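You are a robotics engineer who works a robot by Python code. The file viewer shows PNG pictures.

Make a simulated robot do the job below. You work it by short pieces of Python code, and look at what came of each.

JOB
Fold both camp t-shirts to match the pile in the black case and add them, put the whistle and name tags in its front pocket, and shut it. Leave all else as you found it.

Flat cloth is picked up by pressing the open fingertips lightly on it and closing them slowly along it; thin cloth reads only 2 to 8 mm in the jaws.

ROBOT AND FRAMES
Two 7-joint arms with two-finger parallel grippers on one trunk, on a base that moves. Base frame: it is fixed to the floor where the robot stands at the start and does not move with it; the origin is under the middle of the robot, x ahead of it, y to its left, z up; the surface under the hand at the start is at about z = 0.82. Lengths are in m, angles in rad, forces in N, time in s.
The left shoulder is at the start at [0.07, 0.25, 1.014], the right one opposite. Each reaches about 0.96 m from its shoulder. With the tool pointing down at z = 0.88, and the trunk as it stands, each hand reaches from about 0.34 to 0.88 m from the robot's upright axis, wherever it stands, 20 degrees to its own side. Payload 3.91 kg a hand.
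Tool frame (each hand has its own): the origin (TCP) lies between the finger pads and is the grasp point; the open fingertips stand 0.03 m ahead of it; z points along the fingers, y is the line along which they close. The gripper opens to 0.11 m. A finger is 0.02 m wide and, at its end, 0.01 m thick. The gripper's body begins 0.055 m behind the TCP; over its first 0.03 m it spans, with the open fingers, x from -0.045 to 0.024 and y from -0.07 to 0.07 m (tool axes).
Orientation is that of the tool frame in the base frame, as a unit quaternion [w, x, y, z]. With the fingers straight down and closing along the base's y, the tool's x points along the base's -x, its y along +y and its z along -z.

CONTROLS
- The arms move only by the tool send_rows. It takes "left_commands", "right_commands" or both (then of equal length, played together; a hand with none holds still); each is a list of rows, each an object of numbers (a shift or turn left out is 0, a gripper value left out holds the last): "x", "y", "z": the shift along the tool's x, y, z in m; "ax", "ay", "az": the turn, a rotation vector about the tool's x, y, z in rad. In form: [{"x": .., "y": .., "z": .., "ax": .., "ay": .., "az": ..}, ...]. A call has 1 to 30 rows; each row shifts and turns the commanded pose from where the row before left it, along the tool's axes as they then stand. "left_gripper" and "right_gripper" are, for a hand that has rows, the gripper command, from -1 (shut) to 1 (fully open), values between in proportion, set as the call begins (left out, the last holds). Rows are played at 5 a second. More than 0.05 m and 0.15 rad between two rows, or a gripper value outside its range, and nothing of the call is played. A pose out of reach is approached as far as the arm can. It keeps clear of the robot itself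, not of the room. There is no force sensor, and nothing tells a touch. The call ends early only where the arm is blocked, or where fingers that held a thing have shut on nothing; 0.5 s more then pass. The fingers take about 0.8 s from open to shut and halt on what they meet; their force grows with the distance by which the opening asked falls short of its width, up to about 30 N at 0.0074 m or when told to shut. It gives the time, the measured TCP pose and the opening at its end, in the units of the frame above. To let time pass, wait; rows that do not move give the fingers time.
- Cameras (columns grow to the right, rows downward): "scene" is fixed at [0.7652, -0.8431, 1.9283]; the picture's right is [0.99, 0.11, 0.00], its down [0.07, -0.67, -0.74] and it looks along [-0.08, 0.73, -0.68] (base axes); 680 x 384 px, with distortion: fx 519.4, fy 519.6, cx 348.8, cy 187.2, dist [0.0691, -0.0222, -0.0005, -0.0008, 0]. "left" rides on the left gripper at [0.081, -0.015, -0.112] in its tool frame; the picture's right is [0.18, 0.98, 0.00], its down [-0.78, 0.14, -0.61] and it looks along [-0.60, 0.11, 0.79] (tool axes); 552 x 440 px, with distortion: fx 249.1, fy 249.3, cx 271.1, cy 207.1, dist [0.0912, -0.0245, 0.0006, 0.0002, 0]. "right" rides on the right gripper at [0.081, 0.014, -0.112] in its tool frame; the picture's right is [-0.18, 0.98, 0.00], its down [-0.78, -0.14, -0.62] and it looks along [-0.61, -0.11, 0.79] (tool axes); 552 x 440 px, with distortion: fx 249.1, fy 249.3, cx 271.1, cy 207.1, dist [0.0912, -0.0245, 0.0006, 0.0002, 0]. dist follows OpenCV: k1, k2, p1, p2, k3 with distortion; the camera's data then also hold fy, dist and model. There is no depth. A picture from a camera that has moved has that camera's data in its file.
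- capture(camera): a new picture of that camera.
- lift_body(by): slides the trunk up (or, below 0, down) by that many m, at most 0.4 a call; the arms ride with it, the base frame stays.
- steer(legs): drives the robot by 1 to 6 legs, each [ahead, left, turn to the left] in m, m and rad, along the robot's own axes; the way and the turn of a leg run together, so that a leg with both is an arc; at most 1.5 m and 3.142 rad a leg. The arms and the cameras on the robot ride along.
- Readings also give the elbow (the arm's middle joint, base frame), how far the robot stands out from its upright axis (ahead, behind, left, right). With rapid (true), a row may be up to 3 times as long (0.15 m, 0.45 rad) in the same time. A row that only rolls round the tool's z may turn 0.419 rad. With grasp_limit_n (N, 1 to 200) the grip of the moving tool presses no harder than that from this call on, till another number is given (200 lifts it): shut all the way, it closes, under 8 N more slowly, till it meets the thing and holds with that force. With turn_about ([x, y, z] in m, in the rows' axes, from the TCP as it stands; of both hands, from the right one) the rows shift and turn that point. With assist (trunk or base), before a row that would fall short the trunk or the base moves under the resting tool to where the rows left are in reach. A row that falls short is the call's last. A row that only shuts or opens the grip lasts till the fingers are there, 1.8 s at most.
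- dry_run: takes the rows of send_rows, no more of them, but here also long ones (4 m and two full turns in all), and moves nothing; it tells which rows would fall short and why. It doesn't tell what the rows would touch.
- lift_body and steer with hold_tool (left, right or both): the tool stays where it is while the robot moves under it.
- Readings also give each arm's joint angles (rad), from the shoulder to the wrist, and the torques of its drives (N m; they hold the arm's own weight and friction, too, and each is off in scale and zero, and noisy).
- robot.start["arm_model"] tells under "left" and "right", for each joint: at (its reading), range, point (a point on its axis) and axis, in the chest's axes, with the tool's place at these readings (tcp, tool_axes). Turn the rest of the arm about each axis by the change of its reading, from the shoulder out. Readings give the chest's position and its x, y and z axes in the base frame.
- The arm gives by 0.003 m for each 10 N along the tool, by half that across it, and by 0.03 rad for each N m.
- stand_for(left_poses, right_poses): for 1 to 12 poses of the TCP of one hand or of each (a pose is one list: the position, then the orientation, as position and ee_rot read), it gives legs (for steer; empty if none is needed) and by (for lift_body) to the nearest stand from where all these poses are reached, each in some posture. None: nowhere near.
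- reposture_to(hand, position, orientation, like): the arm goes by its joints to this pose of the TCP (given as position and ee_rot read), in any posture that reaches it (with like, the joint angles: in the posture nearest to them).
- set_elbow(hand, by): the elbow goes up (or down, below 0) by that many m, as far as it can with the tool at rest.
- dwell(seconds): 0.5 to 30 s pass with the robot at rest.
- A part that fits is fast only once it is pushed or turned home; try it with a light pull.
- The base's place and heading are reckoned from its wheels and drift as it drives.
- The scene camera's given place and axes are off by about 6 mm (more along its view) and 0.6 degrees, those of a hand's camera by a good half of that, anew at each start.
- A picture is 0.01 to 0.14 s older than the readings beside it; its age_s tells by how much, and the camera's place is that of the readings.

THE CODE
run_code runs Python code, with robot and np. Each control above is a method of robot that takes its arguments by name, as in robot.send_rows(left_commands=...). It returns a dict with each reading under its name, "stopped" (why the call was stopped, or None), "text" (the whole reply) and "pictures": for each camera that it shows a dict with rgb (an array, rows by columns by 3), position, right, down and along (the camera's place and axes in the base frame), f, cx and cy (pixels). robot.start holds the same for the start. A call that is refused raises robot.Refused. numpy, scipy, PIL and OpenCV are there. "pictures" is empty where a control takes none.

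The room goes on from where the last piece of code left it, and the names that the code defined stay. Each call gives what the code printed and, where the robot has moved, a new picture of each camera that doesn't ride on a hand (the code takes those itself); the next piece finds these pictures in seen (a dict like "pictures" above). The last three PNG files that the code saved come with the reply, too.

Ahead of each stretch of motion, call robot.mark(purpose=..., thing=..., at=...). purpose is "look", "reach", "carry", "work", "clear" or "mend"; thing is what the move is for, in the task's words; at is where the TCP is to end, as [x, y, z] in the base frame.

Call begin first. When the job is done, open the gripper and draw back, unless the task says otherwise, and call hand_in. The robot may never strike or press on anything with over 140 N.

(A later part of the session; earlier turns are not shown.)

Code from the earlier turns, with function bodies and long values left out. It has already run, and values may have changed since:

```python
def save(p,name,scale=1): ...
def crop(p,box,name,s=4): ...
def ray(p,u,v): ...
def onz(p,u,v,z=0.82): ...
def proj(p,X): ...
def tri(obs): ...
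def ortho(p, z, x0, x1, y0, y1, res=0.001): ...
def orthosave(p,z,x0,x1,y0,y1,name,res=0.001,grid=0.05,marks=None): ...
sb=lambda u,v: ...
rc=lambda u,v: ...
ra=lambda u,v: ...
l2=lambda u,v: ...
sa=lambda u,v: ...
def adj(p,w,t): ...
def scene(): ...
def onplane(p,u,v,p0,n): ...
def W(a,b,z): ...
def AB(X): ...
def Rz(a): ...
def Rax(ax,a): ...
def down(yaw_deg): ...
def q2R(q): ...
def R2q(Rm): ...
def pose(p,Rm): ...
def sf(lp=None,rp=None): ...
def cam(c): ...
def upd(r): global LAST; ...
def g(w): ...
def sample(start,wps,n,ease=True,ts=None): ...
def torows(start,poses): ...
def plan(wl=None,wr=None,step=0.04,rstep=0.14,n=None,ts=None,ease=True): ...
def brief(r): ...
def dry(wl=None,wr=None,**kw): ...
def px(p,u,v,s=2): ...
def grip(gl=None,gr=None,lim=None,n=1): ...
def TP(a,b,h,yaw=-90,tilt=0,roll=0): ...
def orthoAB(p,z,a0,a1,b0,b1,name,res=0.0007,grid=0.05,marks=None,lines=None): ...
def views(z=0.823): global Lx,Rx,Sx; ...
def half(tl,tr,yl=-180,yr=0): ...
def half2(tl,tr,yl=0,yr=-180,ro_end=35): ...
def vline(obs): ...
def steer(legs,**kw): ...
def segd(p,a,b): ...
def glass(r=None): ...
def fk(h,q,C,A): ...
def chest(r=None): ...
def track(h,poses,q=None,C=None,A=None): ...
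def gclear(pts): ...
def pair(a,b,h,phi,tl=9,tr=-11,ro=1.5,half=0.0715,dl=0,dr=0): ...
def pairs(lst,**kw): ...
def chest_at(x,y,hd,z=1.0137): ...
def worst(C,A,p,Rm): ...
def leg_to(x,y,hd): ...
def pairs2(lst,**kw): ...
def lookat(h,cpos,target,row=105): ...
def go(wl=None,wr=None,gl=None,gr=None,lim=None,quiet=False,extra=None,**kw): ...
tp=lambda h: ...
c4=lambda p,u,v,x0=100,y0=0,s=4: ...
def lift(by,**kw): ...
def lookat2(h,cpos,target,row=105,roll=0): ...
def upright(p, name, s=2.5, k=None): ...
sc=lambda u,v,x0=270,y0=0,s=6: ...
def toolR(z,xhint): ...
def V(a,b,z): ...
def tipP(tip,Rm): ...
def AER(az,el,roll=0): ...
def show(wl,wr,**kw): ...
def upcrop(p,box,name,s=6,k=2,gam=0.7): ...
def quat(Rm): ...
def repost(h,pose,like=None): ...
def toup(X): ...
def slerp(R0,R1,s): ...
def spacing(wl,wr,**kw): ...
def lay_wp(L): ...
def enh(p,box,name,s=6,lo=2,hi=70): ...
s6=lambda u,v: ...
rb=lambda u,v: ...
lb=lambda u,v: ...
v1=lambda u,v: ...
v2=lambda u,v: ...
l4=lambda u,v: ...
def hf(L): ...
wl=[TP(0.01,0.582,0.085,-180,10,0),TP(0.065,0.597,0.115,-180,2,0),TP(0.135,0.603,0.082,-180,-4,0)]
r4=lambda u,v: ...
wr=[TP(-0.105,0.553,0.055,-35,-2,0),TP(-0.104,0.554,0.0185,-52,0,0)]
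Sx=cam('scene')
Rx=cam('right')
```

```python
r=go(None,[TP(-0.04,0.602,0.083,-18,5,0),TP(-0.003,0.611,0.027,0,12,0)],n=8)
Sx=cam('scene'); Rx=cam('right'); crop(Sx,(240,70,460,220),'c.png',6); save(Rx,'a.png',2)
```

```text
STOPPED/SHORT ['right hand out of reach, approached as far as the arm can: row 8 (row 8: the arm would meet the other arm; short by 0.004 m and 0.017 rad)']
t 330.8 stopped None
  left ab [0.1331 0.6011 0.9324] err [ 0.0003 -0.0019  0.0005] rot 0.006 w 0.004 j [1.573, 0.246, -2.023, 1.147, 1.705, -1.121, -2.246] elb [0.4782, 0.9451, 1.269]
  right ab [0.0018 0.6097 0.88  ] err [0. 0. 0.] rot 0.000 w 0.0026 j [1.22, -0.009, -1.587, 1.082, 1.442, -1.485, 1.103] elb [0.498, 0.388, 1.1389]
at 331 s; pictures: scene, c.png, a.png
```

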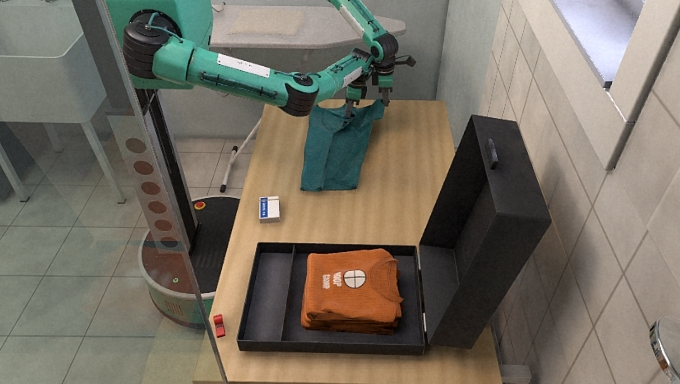

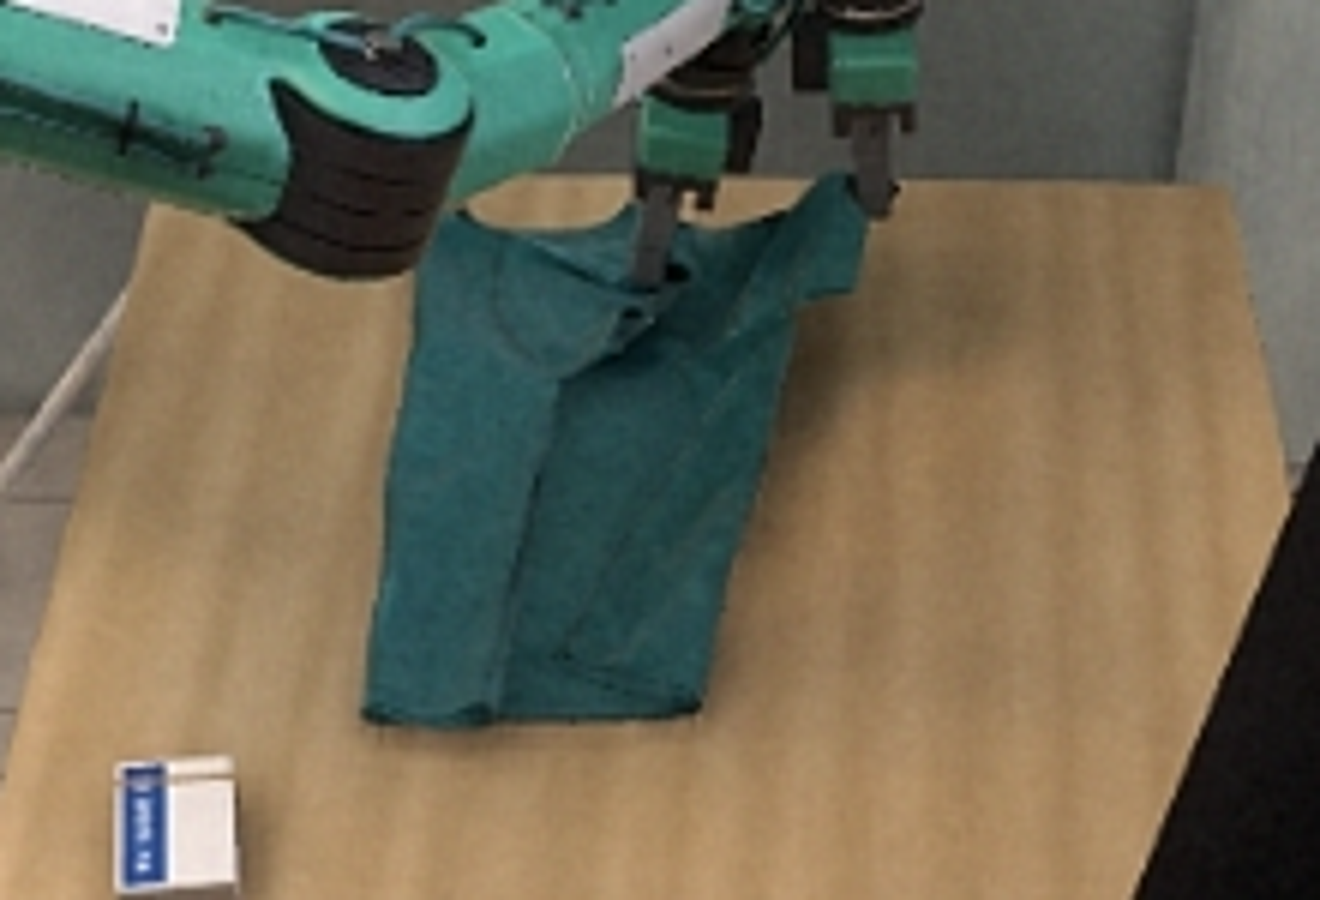

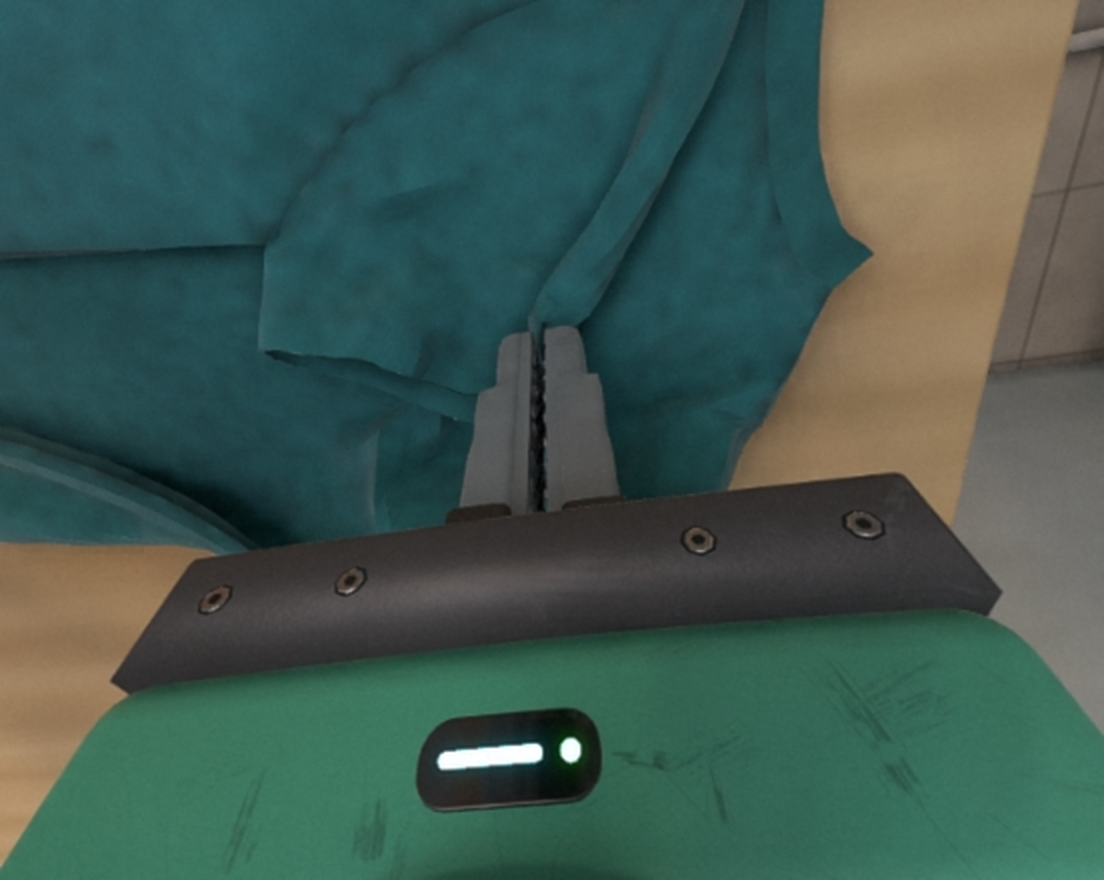

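```python
grip(None,0.022)
wr=[TP(-0.008,0.606,0.075,0,6,0),TP(-0.06,0.50,0.10,0,0,0),TP(-0.11,0.33,0.09,0,-3,0)]
r=go(None,wr,gr=0.034,n=10)
robot.mark(purpose='work',thing='teal camp t-shirt (fold the far side in)',at=TP(-0.063,0.606,0.034,-180,-28)[0].tolist())
wl=[TP(0.108,0.603,0.105,-180,-7,0),TP(0.055,0.604,0.117,-180,-13,0),TP(-0.016,0.605,0.092,-180,-21,0),TP(-0.063,0.606,0.034,-180,-28,0)]
wr=[TP(-0.131,0.27,0.07,0,-3,0)]
dry(wl,wr)
r=go(wl,wr,n=13)
Sx=cam('scene'); Lx=cam('left'); Rx=cam('right'); crop(Sx,(240,70,460,220),'c.png',6); save(Lx,'a.png',2); orthoAB(Rx,0.83,-0.2,0.1,0.2,0.45,'b.png',0.0003)
```

```text
t 331.6 stopped None
  left ab [0.1331 0.6013 0.9325] err [ 0.0003 -0.0017  0.0006] rot 0.006 w 0.004 j [1.573, 0.246, -2.023, 1.147, 1.705, -1.121, -2.246] elb [0.4782, 0.9451, 1.269]
  right ab [0.0022 0.6099 0.88  ] err [0.0003 0.0002 0.    ] rot 0.002 w 0.0224 j [1.22, -0.01, -1.587, 1.08, 1.443, -1.485, 1.101] elb [0.4979, 0.3889, 1.1389]
STOPPED/SHORT ['right hand out of reach, approached as far as the arm can: row 1 (row 1: the arm would meet the other arm; short by 0.004 m and 0.0 rad)']
t 332.3 stopped None
  left ab [0.133  0.6012 0.9326] err [ 0.0002 -0.0018  0.0007] rot 0.006 w 0.004 j [1.573, 0.246, -2.023, 1.145, 1.705, -1.121, -2.246] elb [0.4782, 0.9451, 1.269]
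  right ab [0.0001 0.6097 0.8967] err [0. 0. 0.] rot 0.000 w 0.0347 j [1.239, 0.009, -1.58, 1.141, 1.428, -1.492, 1.134] elb [0.501, 0.3807, 1.147]
12 rows: left hand would fall short: row 2 (row 2: the arm would meet the other arm; short by 0.011 m and 0.017 rad; another posture of the arm reaches the last pose; with assist the robot looks for a place from which the rows are in reach)
right hand would fall short: row 2 (row 2: the arm would meet the other arm; short by 0.018 m and 0.017 rad; another posture of the arm reaches the last pose; with assist the robot looks for a place from which the rows are in reach)
t 335.9 stopped None
  left ab [-0.0773  0.603   0.8808] err [-0.     -0.003   0.0003] rot 0.004 w 0.004 j [1.55, 0.408, -2.213, 2.025, 0.691, -1.152, -1.148] elb [0.454, 1.0069, 1.2539]
  right ab [-0.1322  0.2697  0.9201] err [ 0.0003 -0.0003  0.0001] rot 0.009 w 0.0347 j [1.257, 0.995, -1.682, 2.135, 1.173, -1.328, 1.189] elb [0.3682, 0.031, 1.1991]
at 336 s; pictures: scene, c.png, a.png, b.png
```

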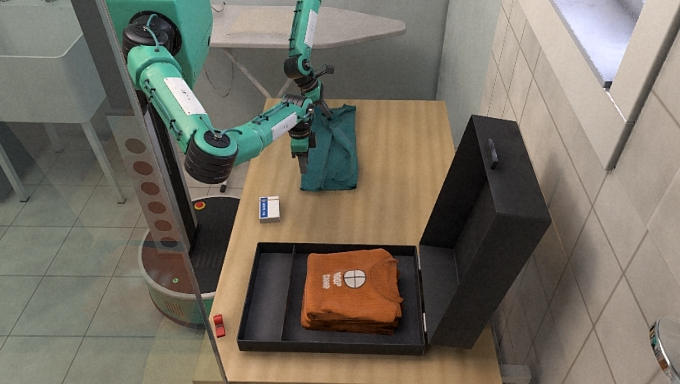

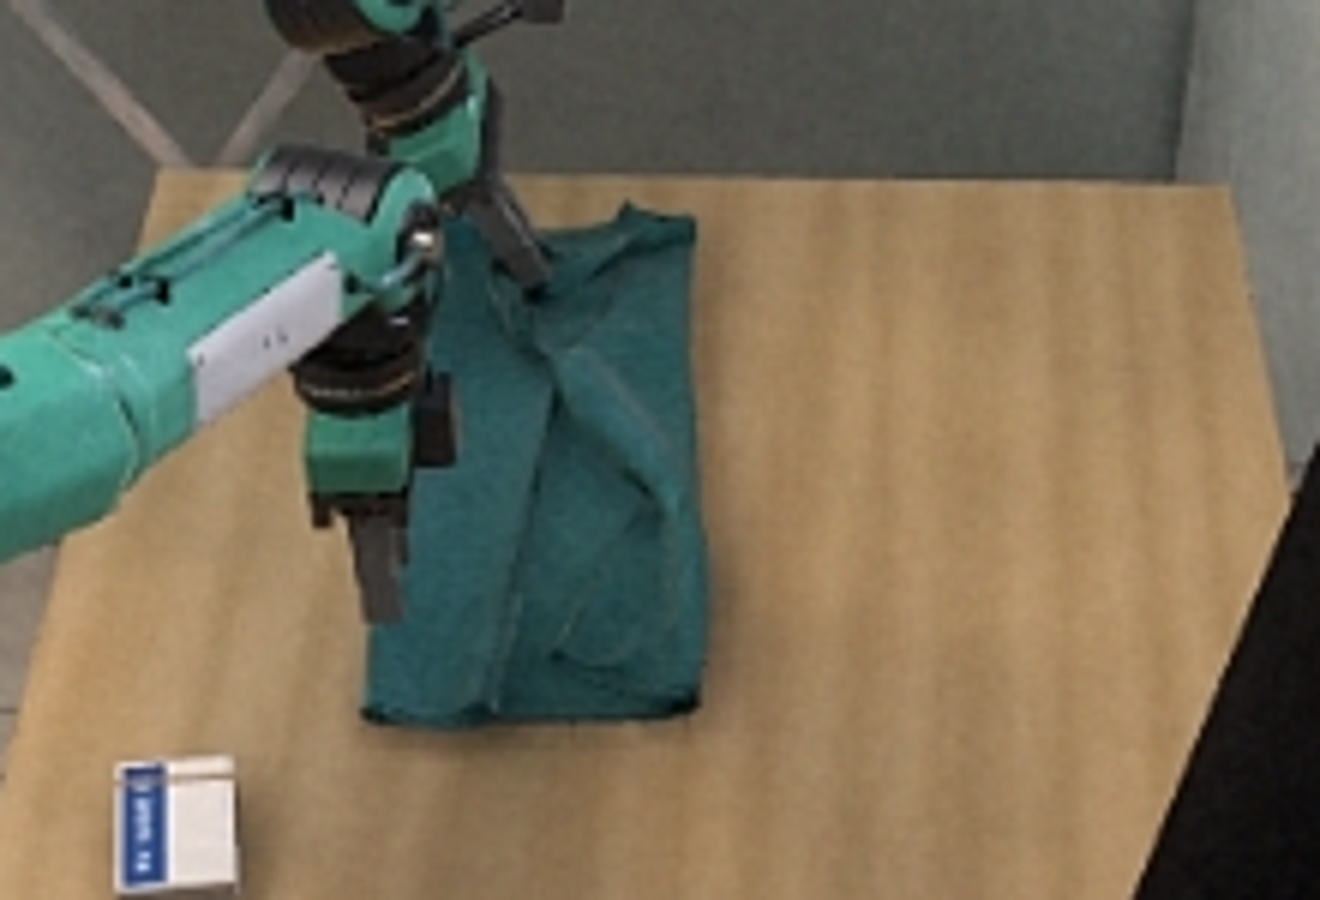

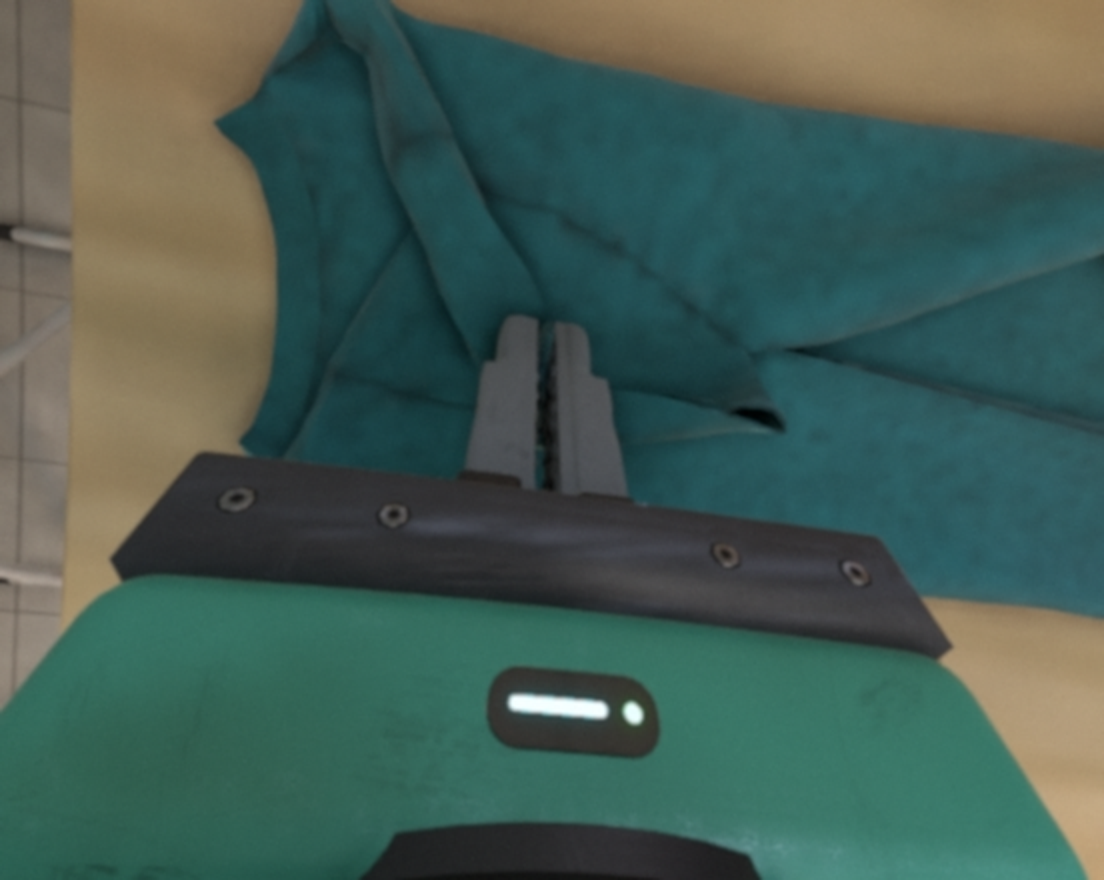

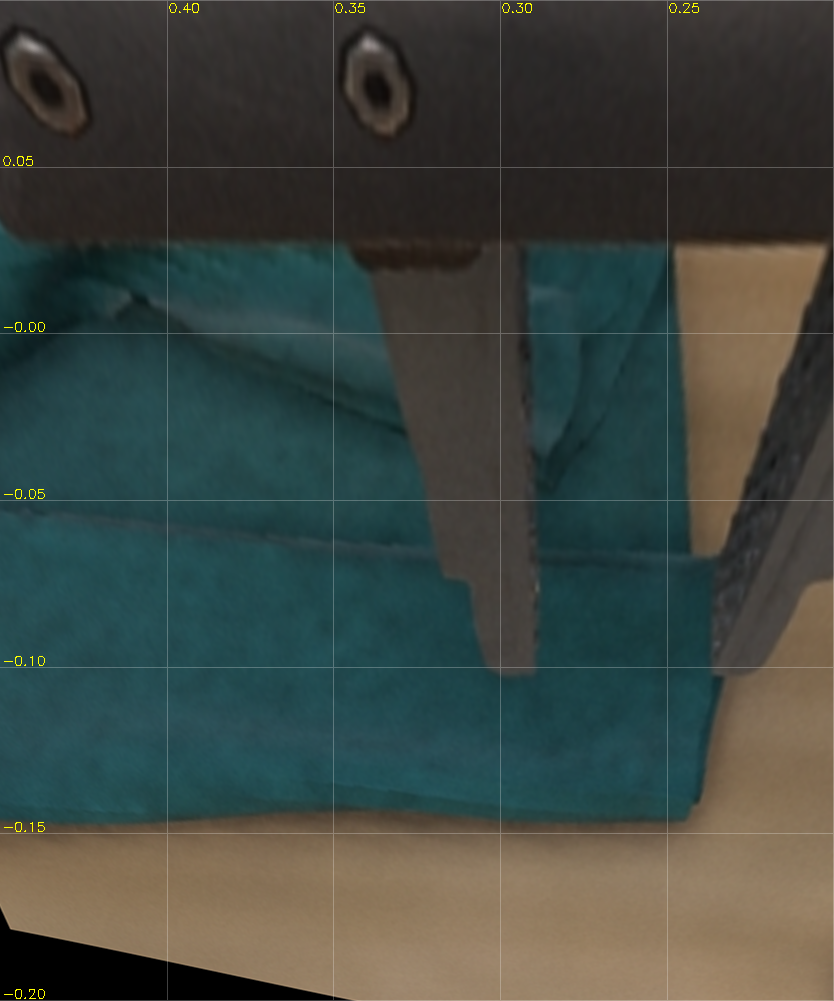

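```python
robot.mark(purpose='work',thing='teal camp t-shirt (smooth the far flap)',at=TP(-0.033,0.254,0.02,0)[0].tolist())
r=go(None,[TP(-0.06,0.285,0.055,8,0,0),TP(-0.027,0.291,0.028,14,0,0),TP(-0.026,0.291,0.0075,15,0,0)],gr=0.04,n=8)
grip(None,0,lim=10)
r=go(None,[TP(-0.028,0.283,0.024,12,0,3),TP(-0.035,0.252,0.02,2,0,14)],gr=0,lim=20,n=6)
Sx=cam('scene'); Lx=cam('left'); Rx=cam('right'); crop(Sx,(240,70,460,220),'c.png',6); save(Lx,'a.png',2); save(Rx,'b.png',2)
```

```text
t 337.9 stopped None
  left ab [-0.0773  0.6033  0.8808] err [-0.     -0.0027  0.0003] rot 0.004 w 0.004 j [1.546, 0.408, -2.215, 2.023, 0.686, -1.152, -1.147] elb [0.4538, 1.0071, 1.255]
  right ab [-0.026   0.2911  0.8576] err [-0.      0.0001  0.0001] rot 0.007 w 0.0403 j [1.225, 0.757, -1.689, 1.698, 1.264, -1.253, 0.735] elb [0.427, 0.099, 1.1708]
t 341.2 stopped None
  left ab [-0.0773  0.6033  0.8808] err [-0.     -0.0027  0.0003] rot 0.004 w 0.004 j [1.545, 0.408, -2.215, 2.023, 0.686, -1.152, -1.147] elb [0.4538, 1.0071, 1.255]
  right ab [-0.026   0.2912  0.858 ] err [-0.      0.0002  0.0005] rot 0.007 w 0.003 j [1.223, 0.759, -1.688, 1.702, 1.257, -1.25, 0.733] elb [0.426, 0.0979, 1.1701]
t 342.9 stopped None
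  left ab [-0.0773  0.6031  0.8808] err [-0.     -0.0029  0.0003] rot 0.004 w 0.004 j [1.545, 0.408, -2.215, 2.021, 0.686, -1.15, -1.147] elb [0.4538, 1.0071, 1.255]
  right ab [-0.0348  0.244   0.8702] err [ 0.0003 -0.0007  0.0011] rot 0.003 w 0.0026 j [1.164, 0.944, -1.6, 1.721, 1.457, -1.08, 0.707] elb [0.3751, 0.043, 1.177]
at 343 s; pictures: scene, c.png, a.png, b.png
```

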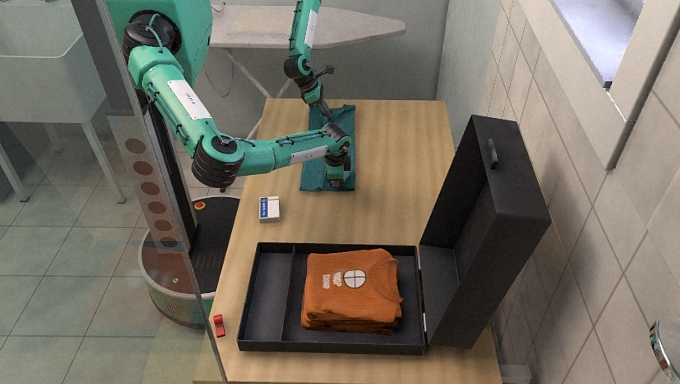

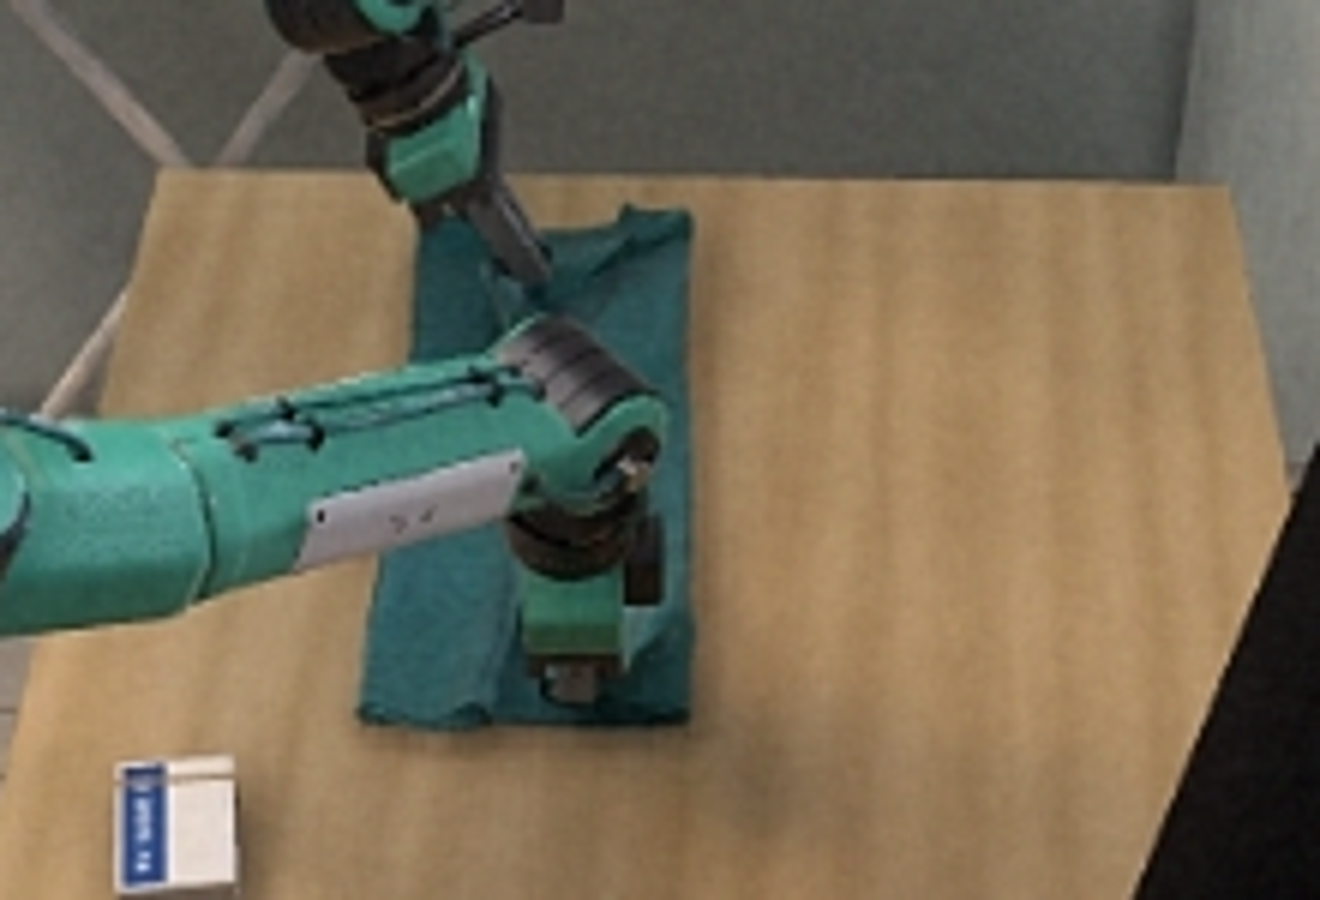

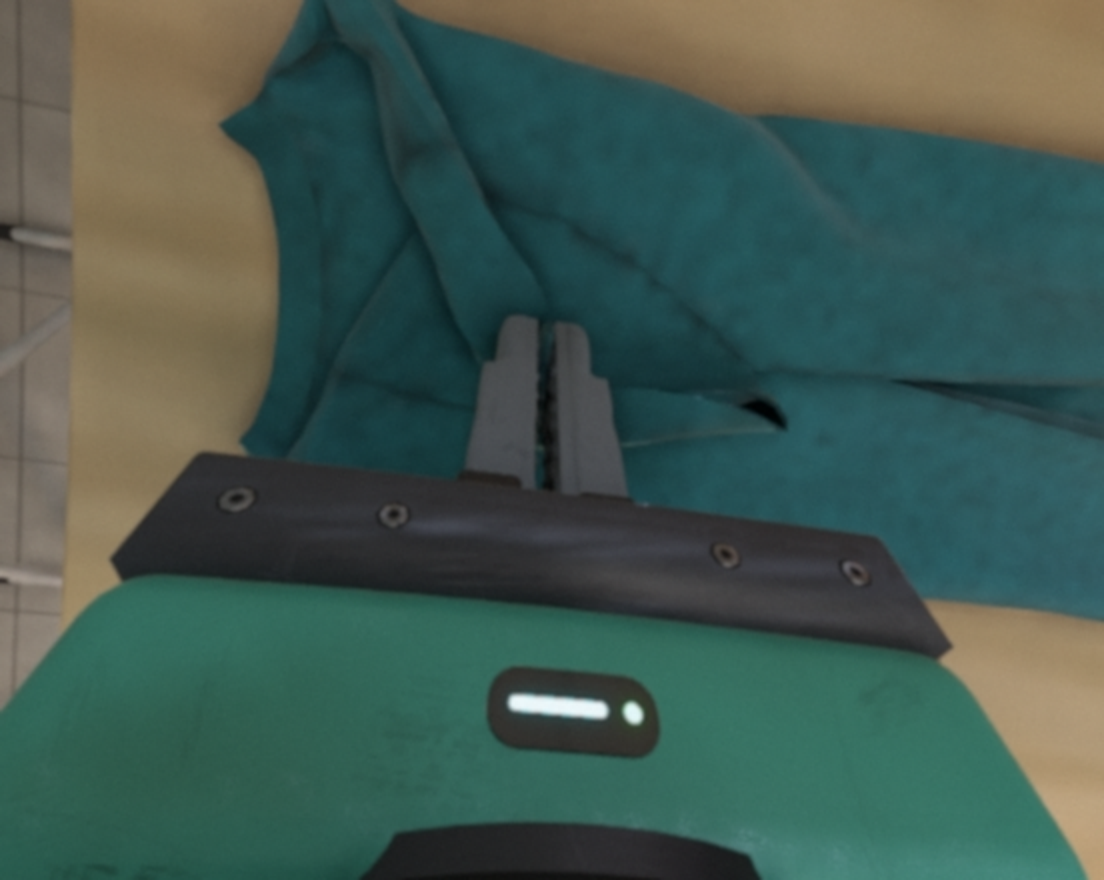

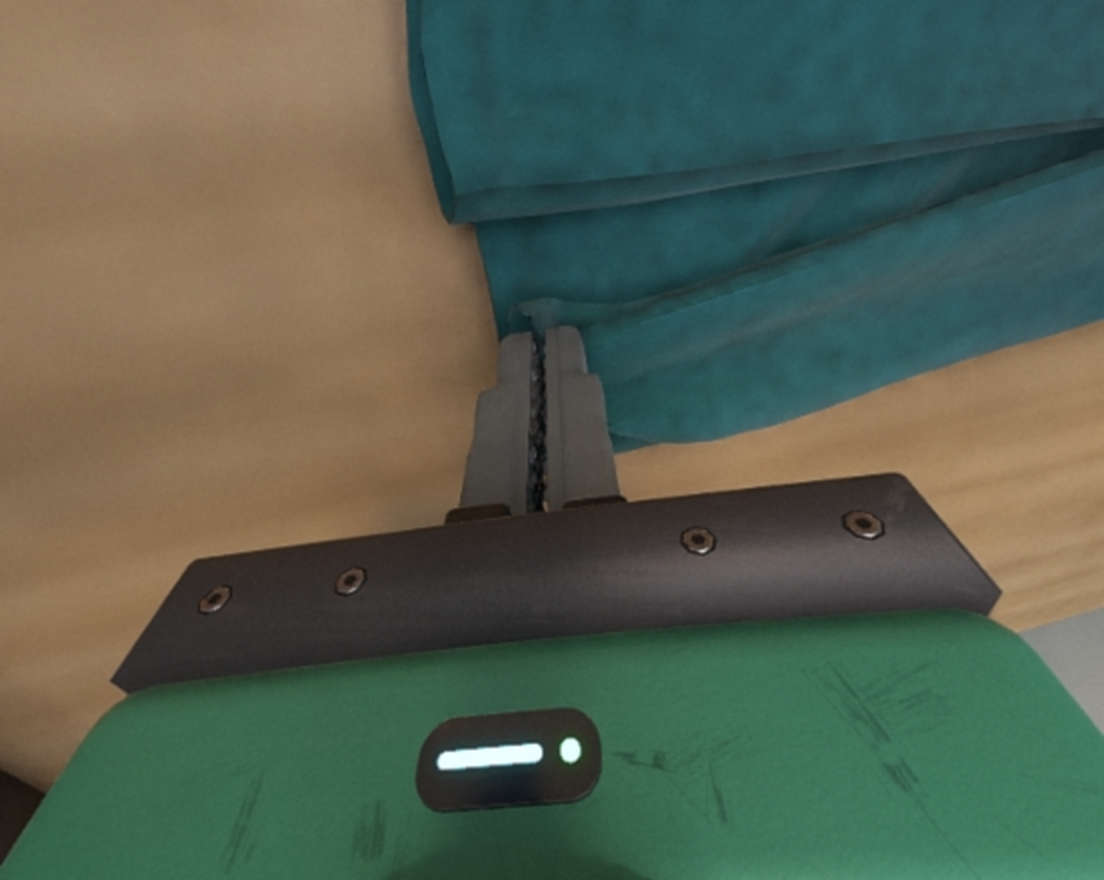

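```python
robot.mark(purpose='work',thing='teal camp t-shirt (match the pile width)',at=TP(-0.034,0.606,0.032,-180,-28)[0].tolist())
r=go([TP(-0.048,0.606,0.043,-180,-28,0),TP(-0.033,0.606,0.034,-180,-28,0)],[TP(-0.022,0.253,0.026,2,0,14),TP(-0.008,0.254,0.02,2,0,14)],n=6)
Sx=cam('scene'); Lx=cam('left'); Rx=cam('right'); crop(Sx,(240,70,460,220),'c.png',6); save(Lx,'a.png',2); save(Rx,'b.png',2)
```

```text
t 344.5 stopped None
  left ab [-0.0471  0.6033  0.8815] err [ 0.0002 -0.0027  0.001 ] rot 0.004 w 0.004 j [1.557, 0.407, -2.204, 1.948, 0.73, -1.096, -1.211] elb [0.455, 1.006, 1.2588]
  right ab [-0.0071  0.2466  0.87  ] err [ 0.0009 -0.0001  0.0009] rot 0.003 w 0.0026 j [1.171, 0.892, -1.581, 1.63, 1.485, -1.101, 0.661] elb [0.39, 0.0581, 1.1729]
at 345 s; pictures: scene, c.png, a.png, b.png
```

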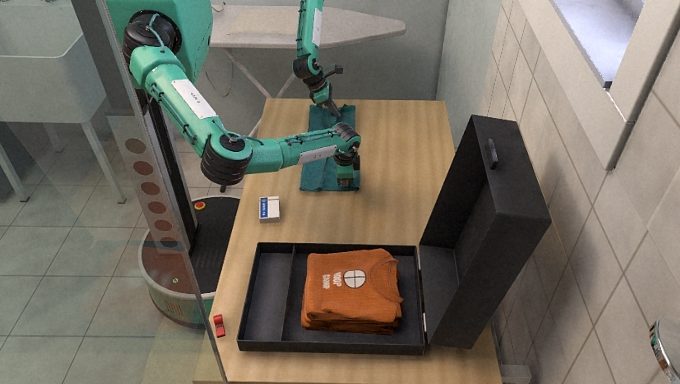

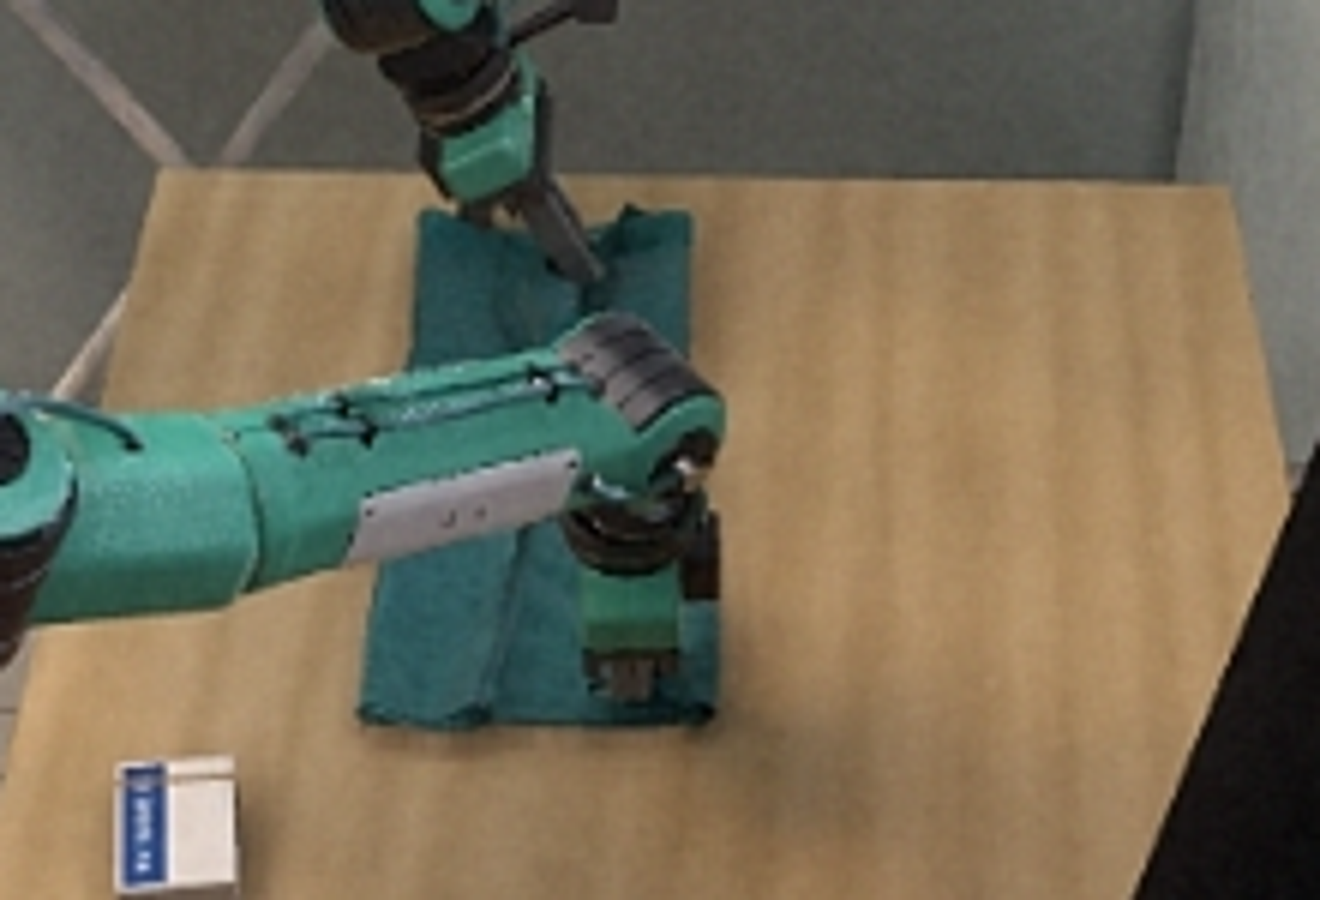

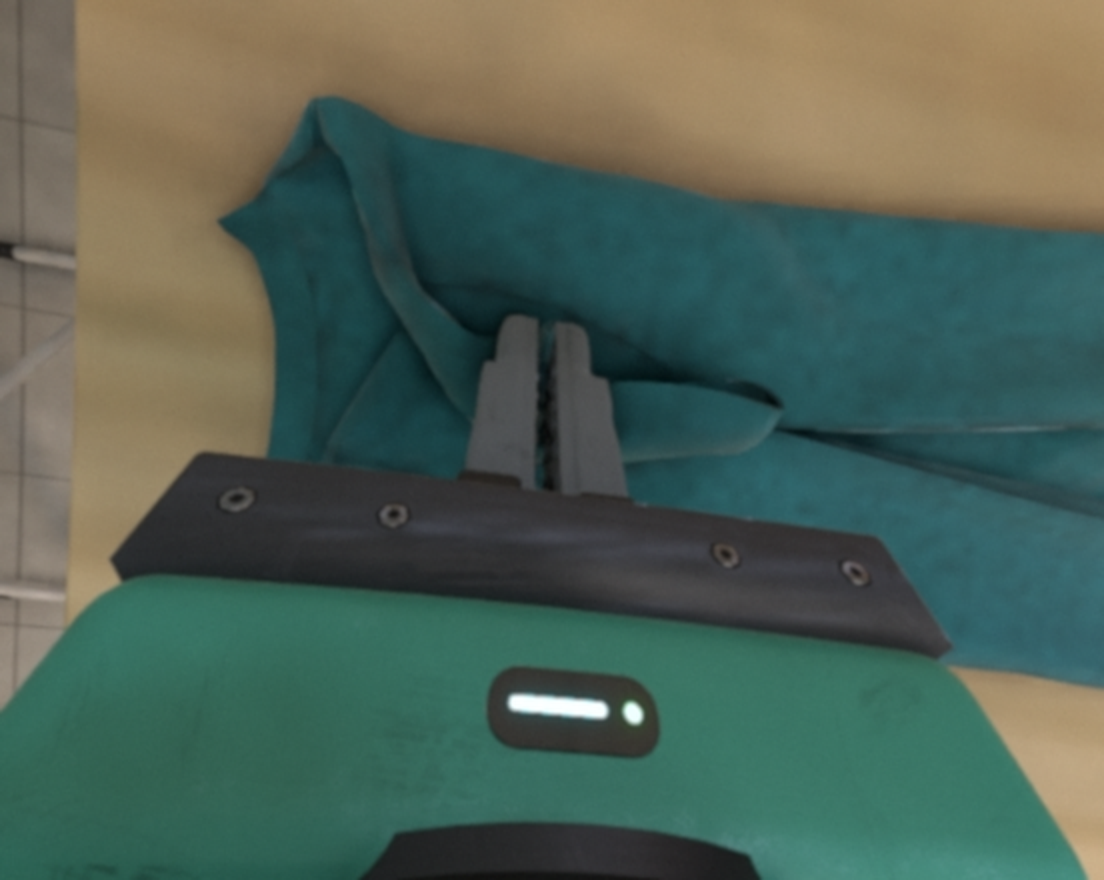

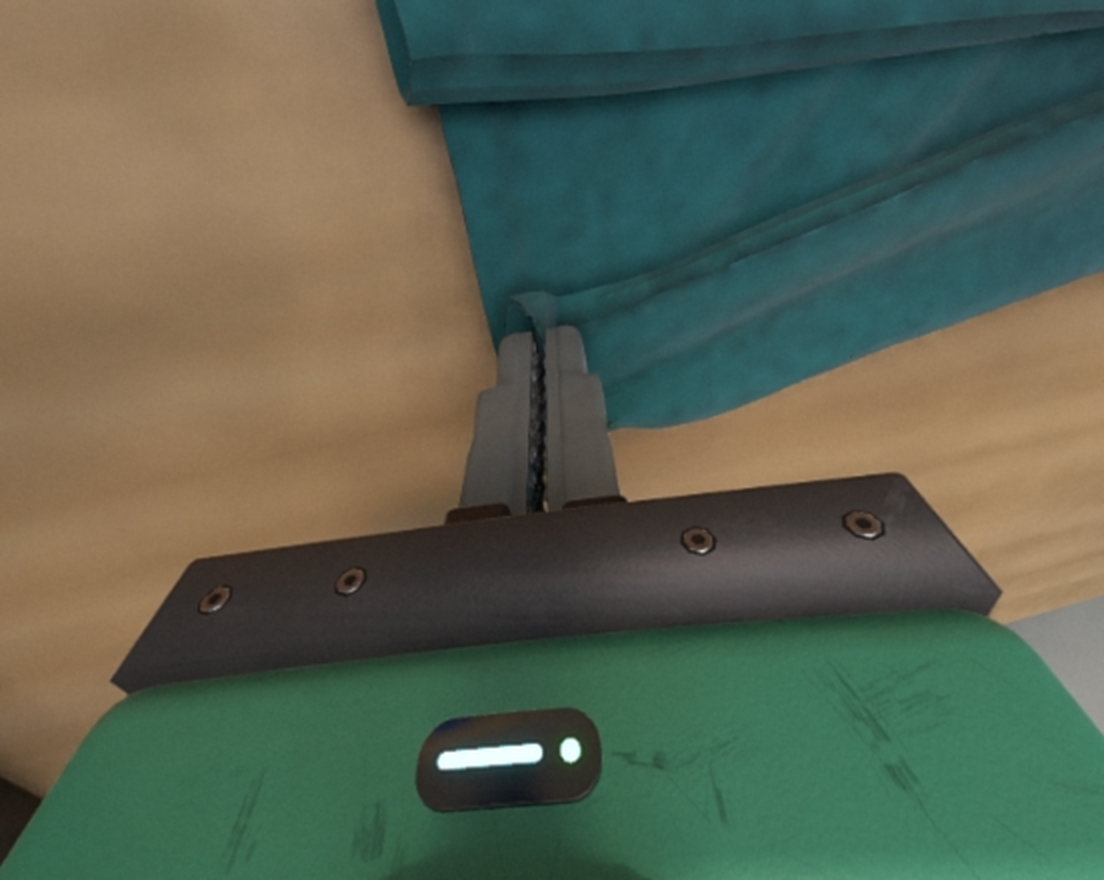

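```python
r=go([TP(-0.061,0.606,0.031,-180,-28,0)],None,n=3,quiet=True)
grip(0.028,0.024)
wl=[TP(-0.09,0.606,0.045,-180,-26,0),TP(-0.07,0.58,0.10,-180,-12,0),TP(0.0,0.46,0.10,-180,0,0),TP(0.021,0.365,0.07,-180,3,0)]
wr=[TP(-0.01,0.235,0.045,2,0,12),TP(-0.07,0.25,0.085,0,-2,4),TP(-0.125,0.31,0.085,0,-3,0),TP(-0.127,0.362,0.07,0,-3,0)]
show(wl,wr)
```

```text
t 346.1 stopped None
  left ab [-0.0756  0.6029  0.8784] err [-0.0003 -0.0031  0.0009] rot 0.002 w 0.0281 j [1.536, 0.408, -2.21, 2.012, 0.686, -1.15, -1.154] elb [0.454, 1.007, 1.252]
  right ab [-0.0075  0.247   0.8697] err [0.0004 0.0002 0.0006] rot 0.002 w 0.0238 j [1.169, 0.892, -1.581, 1.63, 1.485, -1.101, 0.661] elb [0.3898, 0.0581, 1.172]
  left [ 1.68  0.38 -2.09  1.92  1.29 -1.09 -1.5 ] elb [0.46 0.99 1.31] res 0.000
  left [ 1.59  0.08 -1.96  1.38  1.66 -1.19 -1.85] elb [0.49 0.88 1.28] res 0.000
  left [ 1.47 -0.18 -1.93  0.97  1.73 -1.25 -2.  ] elb [0.49 0.78 1.23] res 0.000
  right [ 1.27  0.98 -1.61  1.88  1.36 -1.25  0.9 ] elb [0.38 0.03 1.2 ] res 0.000
  right [ 1.27  0.92 -1.66  2.11  1.19 -1.37  1.23] elb [0.39 0.05 1.2 ] res 0.000
  right [ 1.24  0.75 -1.67  2.08  1.14 -1.4   1.37] elb [0.43 0.1  1.17] res 0.000
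  glass 0.366
13 rows: every row is in reach
at 346 s; pictures: scene
```

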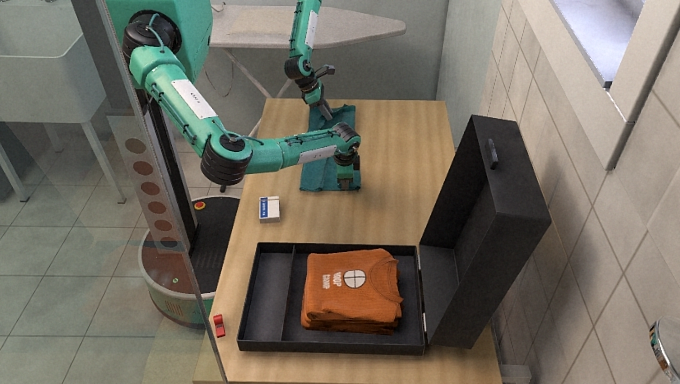

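```python
robot.mark(purpose='reach',thing='teal camp t-shirt (hem corners)',at=TP(0.024,0.265,0.0,-180,3)[0].tolist())
r=go(wl,wr,gl=0.036,gr=0.036,n=14)
if not r['stopped']: r=steer([[0.003,-0.10,0]])
Sx=cam('scene'); Lx=cam('left'); Rx=cam('right'); crop(Sx,(240,70,460,220),'c.png',6); orthoAB(Lx,0.826,-0.12,0.1,0.18,0.40,'a.png',0.00025); orthoAB(Rx,0.826,-0.22,0.0,0.18,0.40,'b.png',0.00025)
```

```text
t 349.9 stopped None
  left ab [0.023  0.3618 0.9194] err [ 0.0006 -0.0031 -0.0006] rot 0.008 w 0.036 j [1.457, -0.176, -1.899, 0.977, 1.693, -1.278, -1.986] elb [0.484, 0.7758, 1.2263]
  right ab [-0.128   0.3616  0.9206] err [ 0.0006 -0.0004  0.0006] rot 0.005 w 0.0356 j [1.239, 0.754, -1.665, 2.091, 1.145, -1.407, 1.377] elb [0.4301, 0.0999, 1.176]
t 351.7 stopped None
  left ab [0.0248 0.2605 0.9196] err [0. 0. 0.] rot 0.000 w 0.036 j [1.457, -0.171, -1.897, 0.983, 1.693, -1.274, -1.986] elb [0.4939, 0.675, 1.2261]
  right ab [-0.1261  0.2599  0.9208] err [0. 0. 0.] rot 0.000 w 0.0356 j [1.239, 0.752, -1.665, 2.091, 1.145, -1.407, 1.377] elb [0.4398, -0.002, 1.1762]
[0.0497, 0.4817, 0.067]
at 352 s; pictures: scene, c.png, a.png, b.png
```

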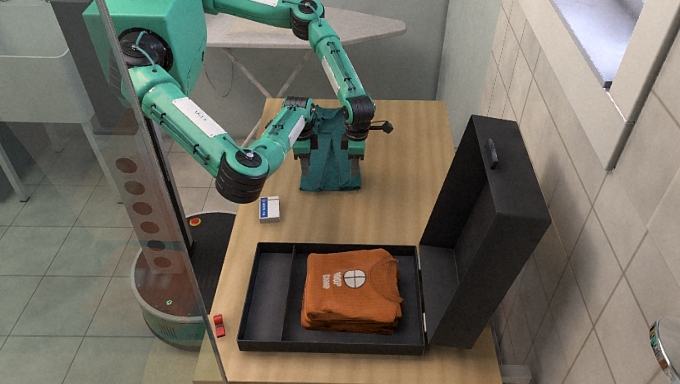

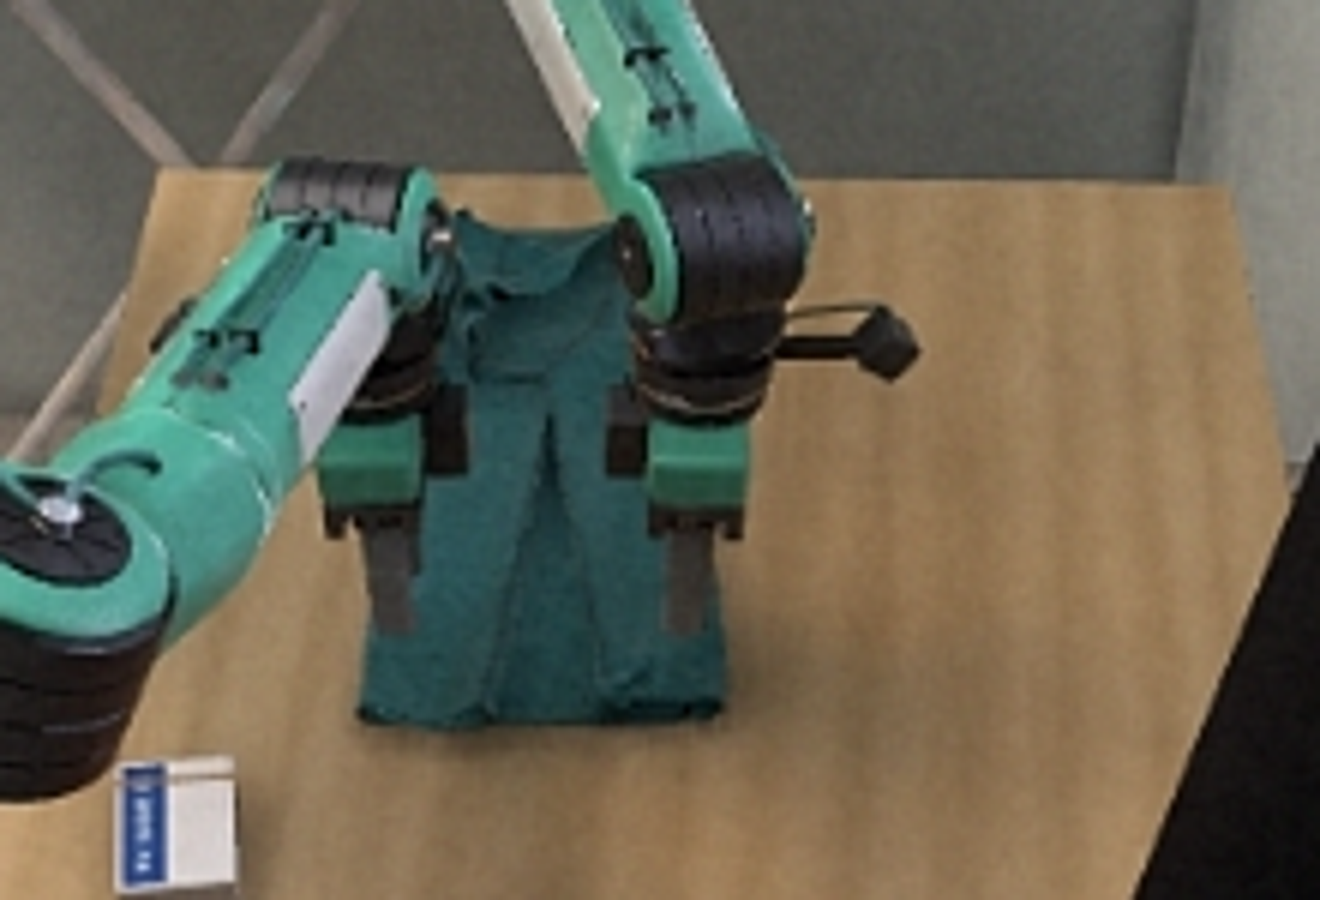

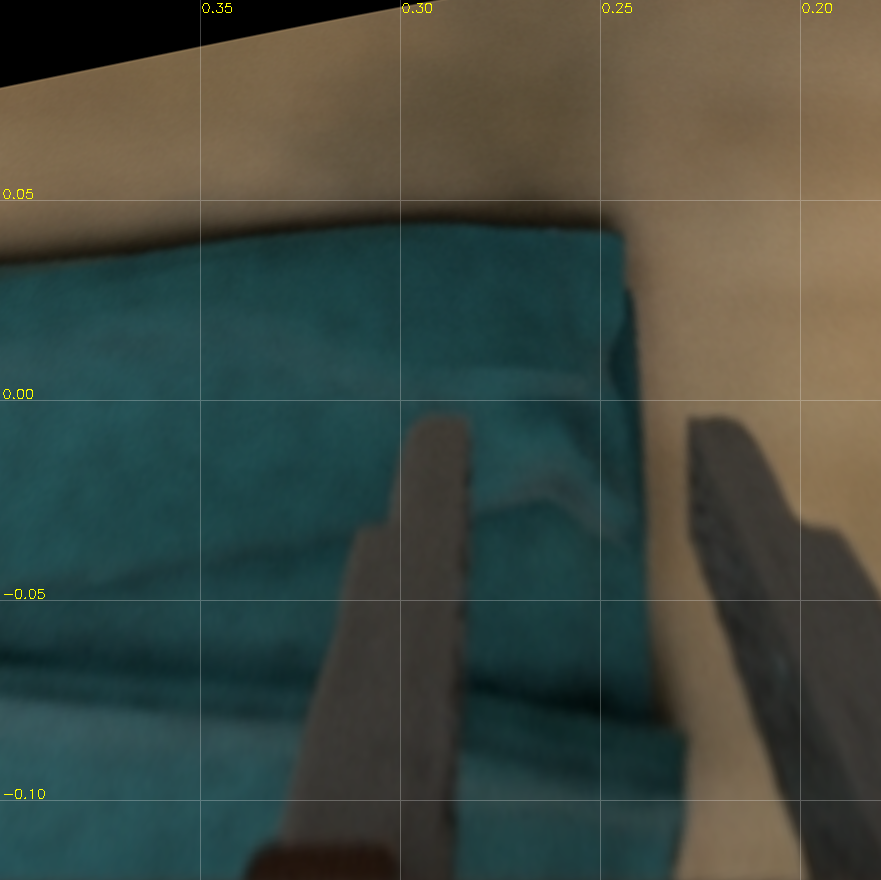

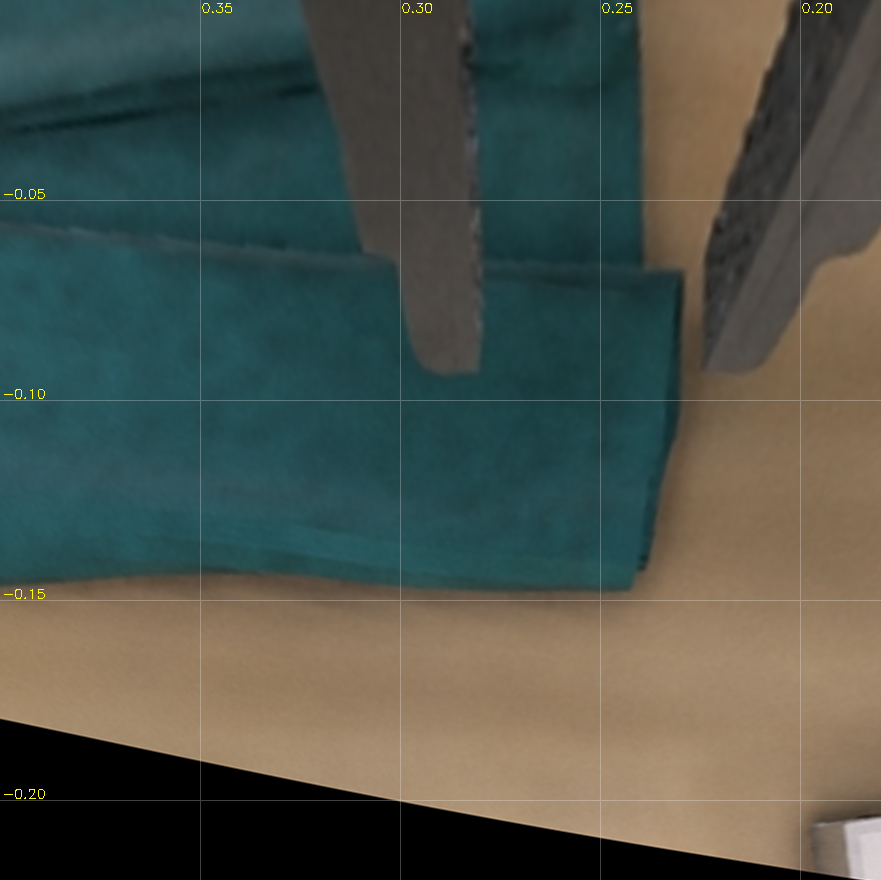

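```python
wl=[TP(0.022,0.266,0.03,-180,2,1),TP(0.022,0.266,0.002,-180,2,1)]; wr=[TP(-0.127,0.262,0.03,0,-3,1),TP(-0.127,0.262,0.001,0,-3,1)]
dry(wl,wr)
r=go(wl,wr,n=6)
```

```text
2 rows: every row is in reach
t 353.3 stopped None
  left ab [0.0225 0.2654 0.8551] err [-0.0005 -0.0002  0.0031] rot 0.006 w 0.036 j [1.358, -0.204, -1.957, 0.89, 1.646, -1.203, -2.016] elb [0.4848, 0.662, 1.189]
  right ab [-0.1285  0.2614  0.854 ] err [ 0.0001 -0.0001  0.003 ] rot 0.006 w 0.0356 j [1.129, 0.724, -1.707, 1.997, 1.026, -1.311, 1.358] elb [0.432, 0.0069, 1.1409]
at 353 s; pictures: scene
```

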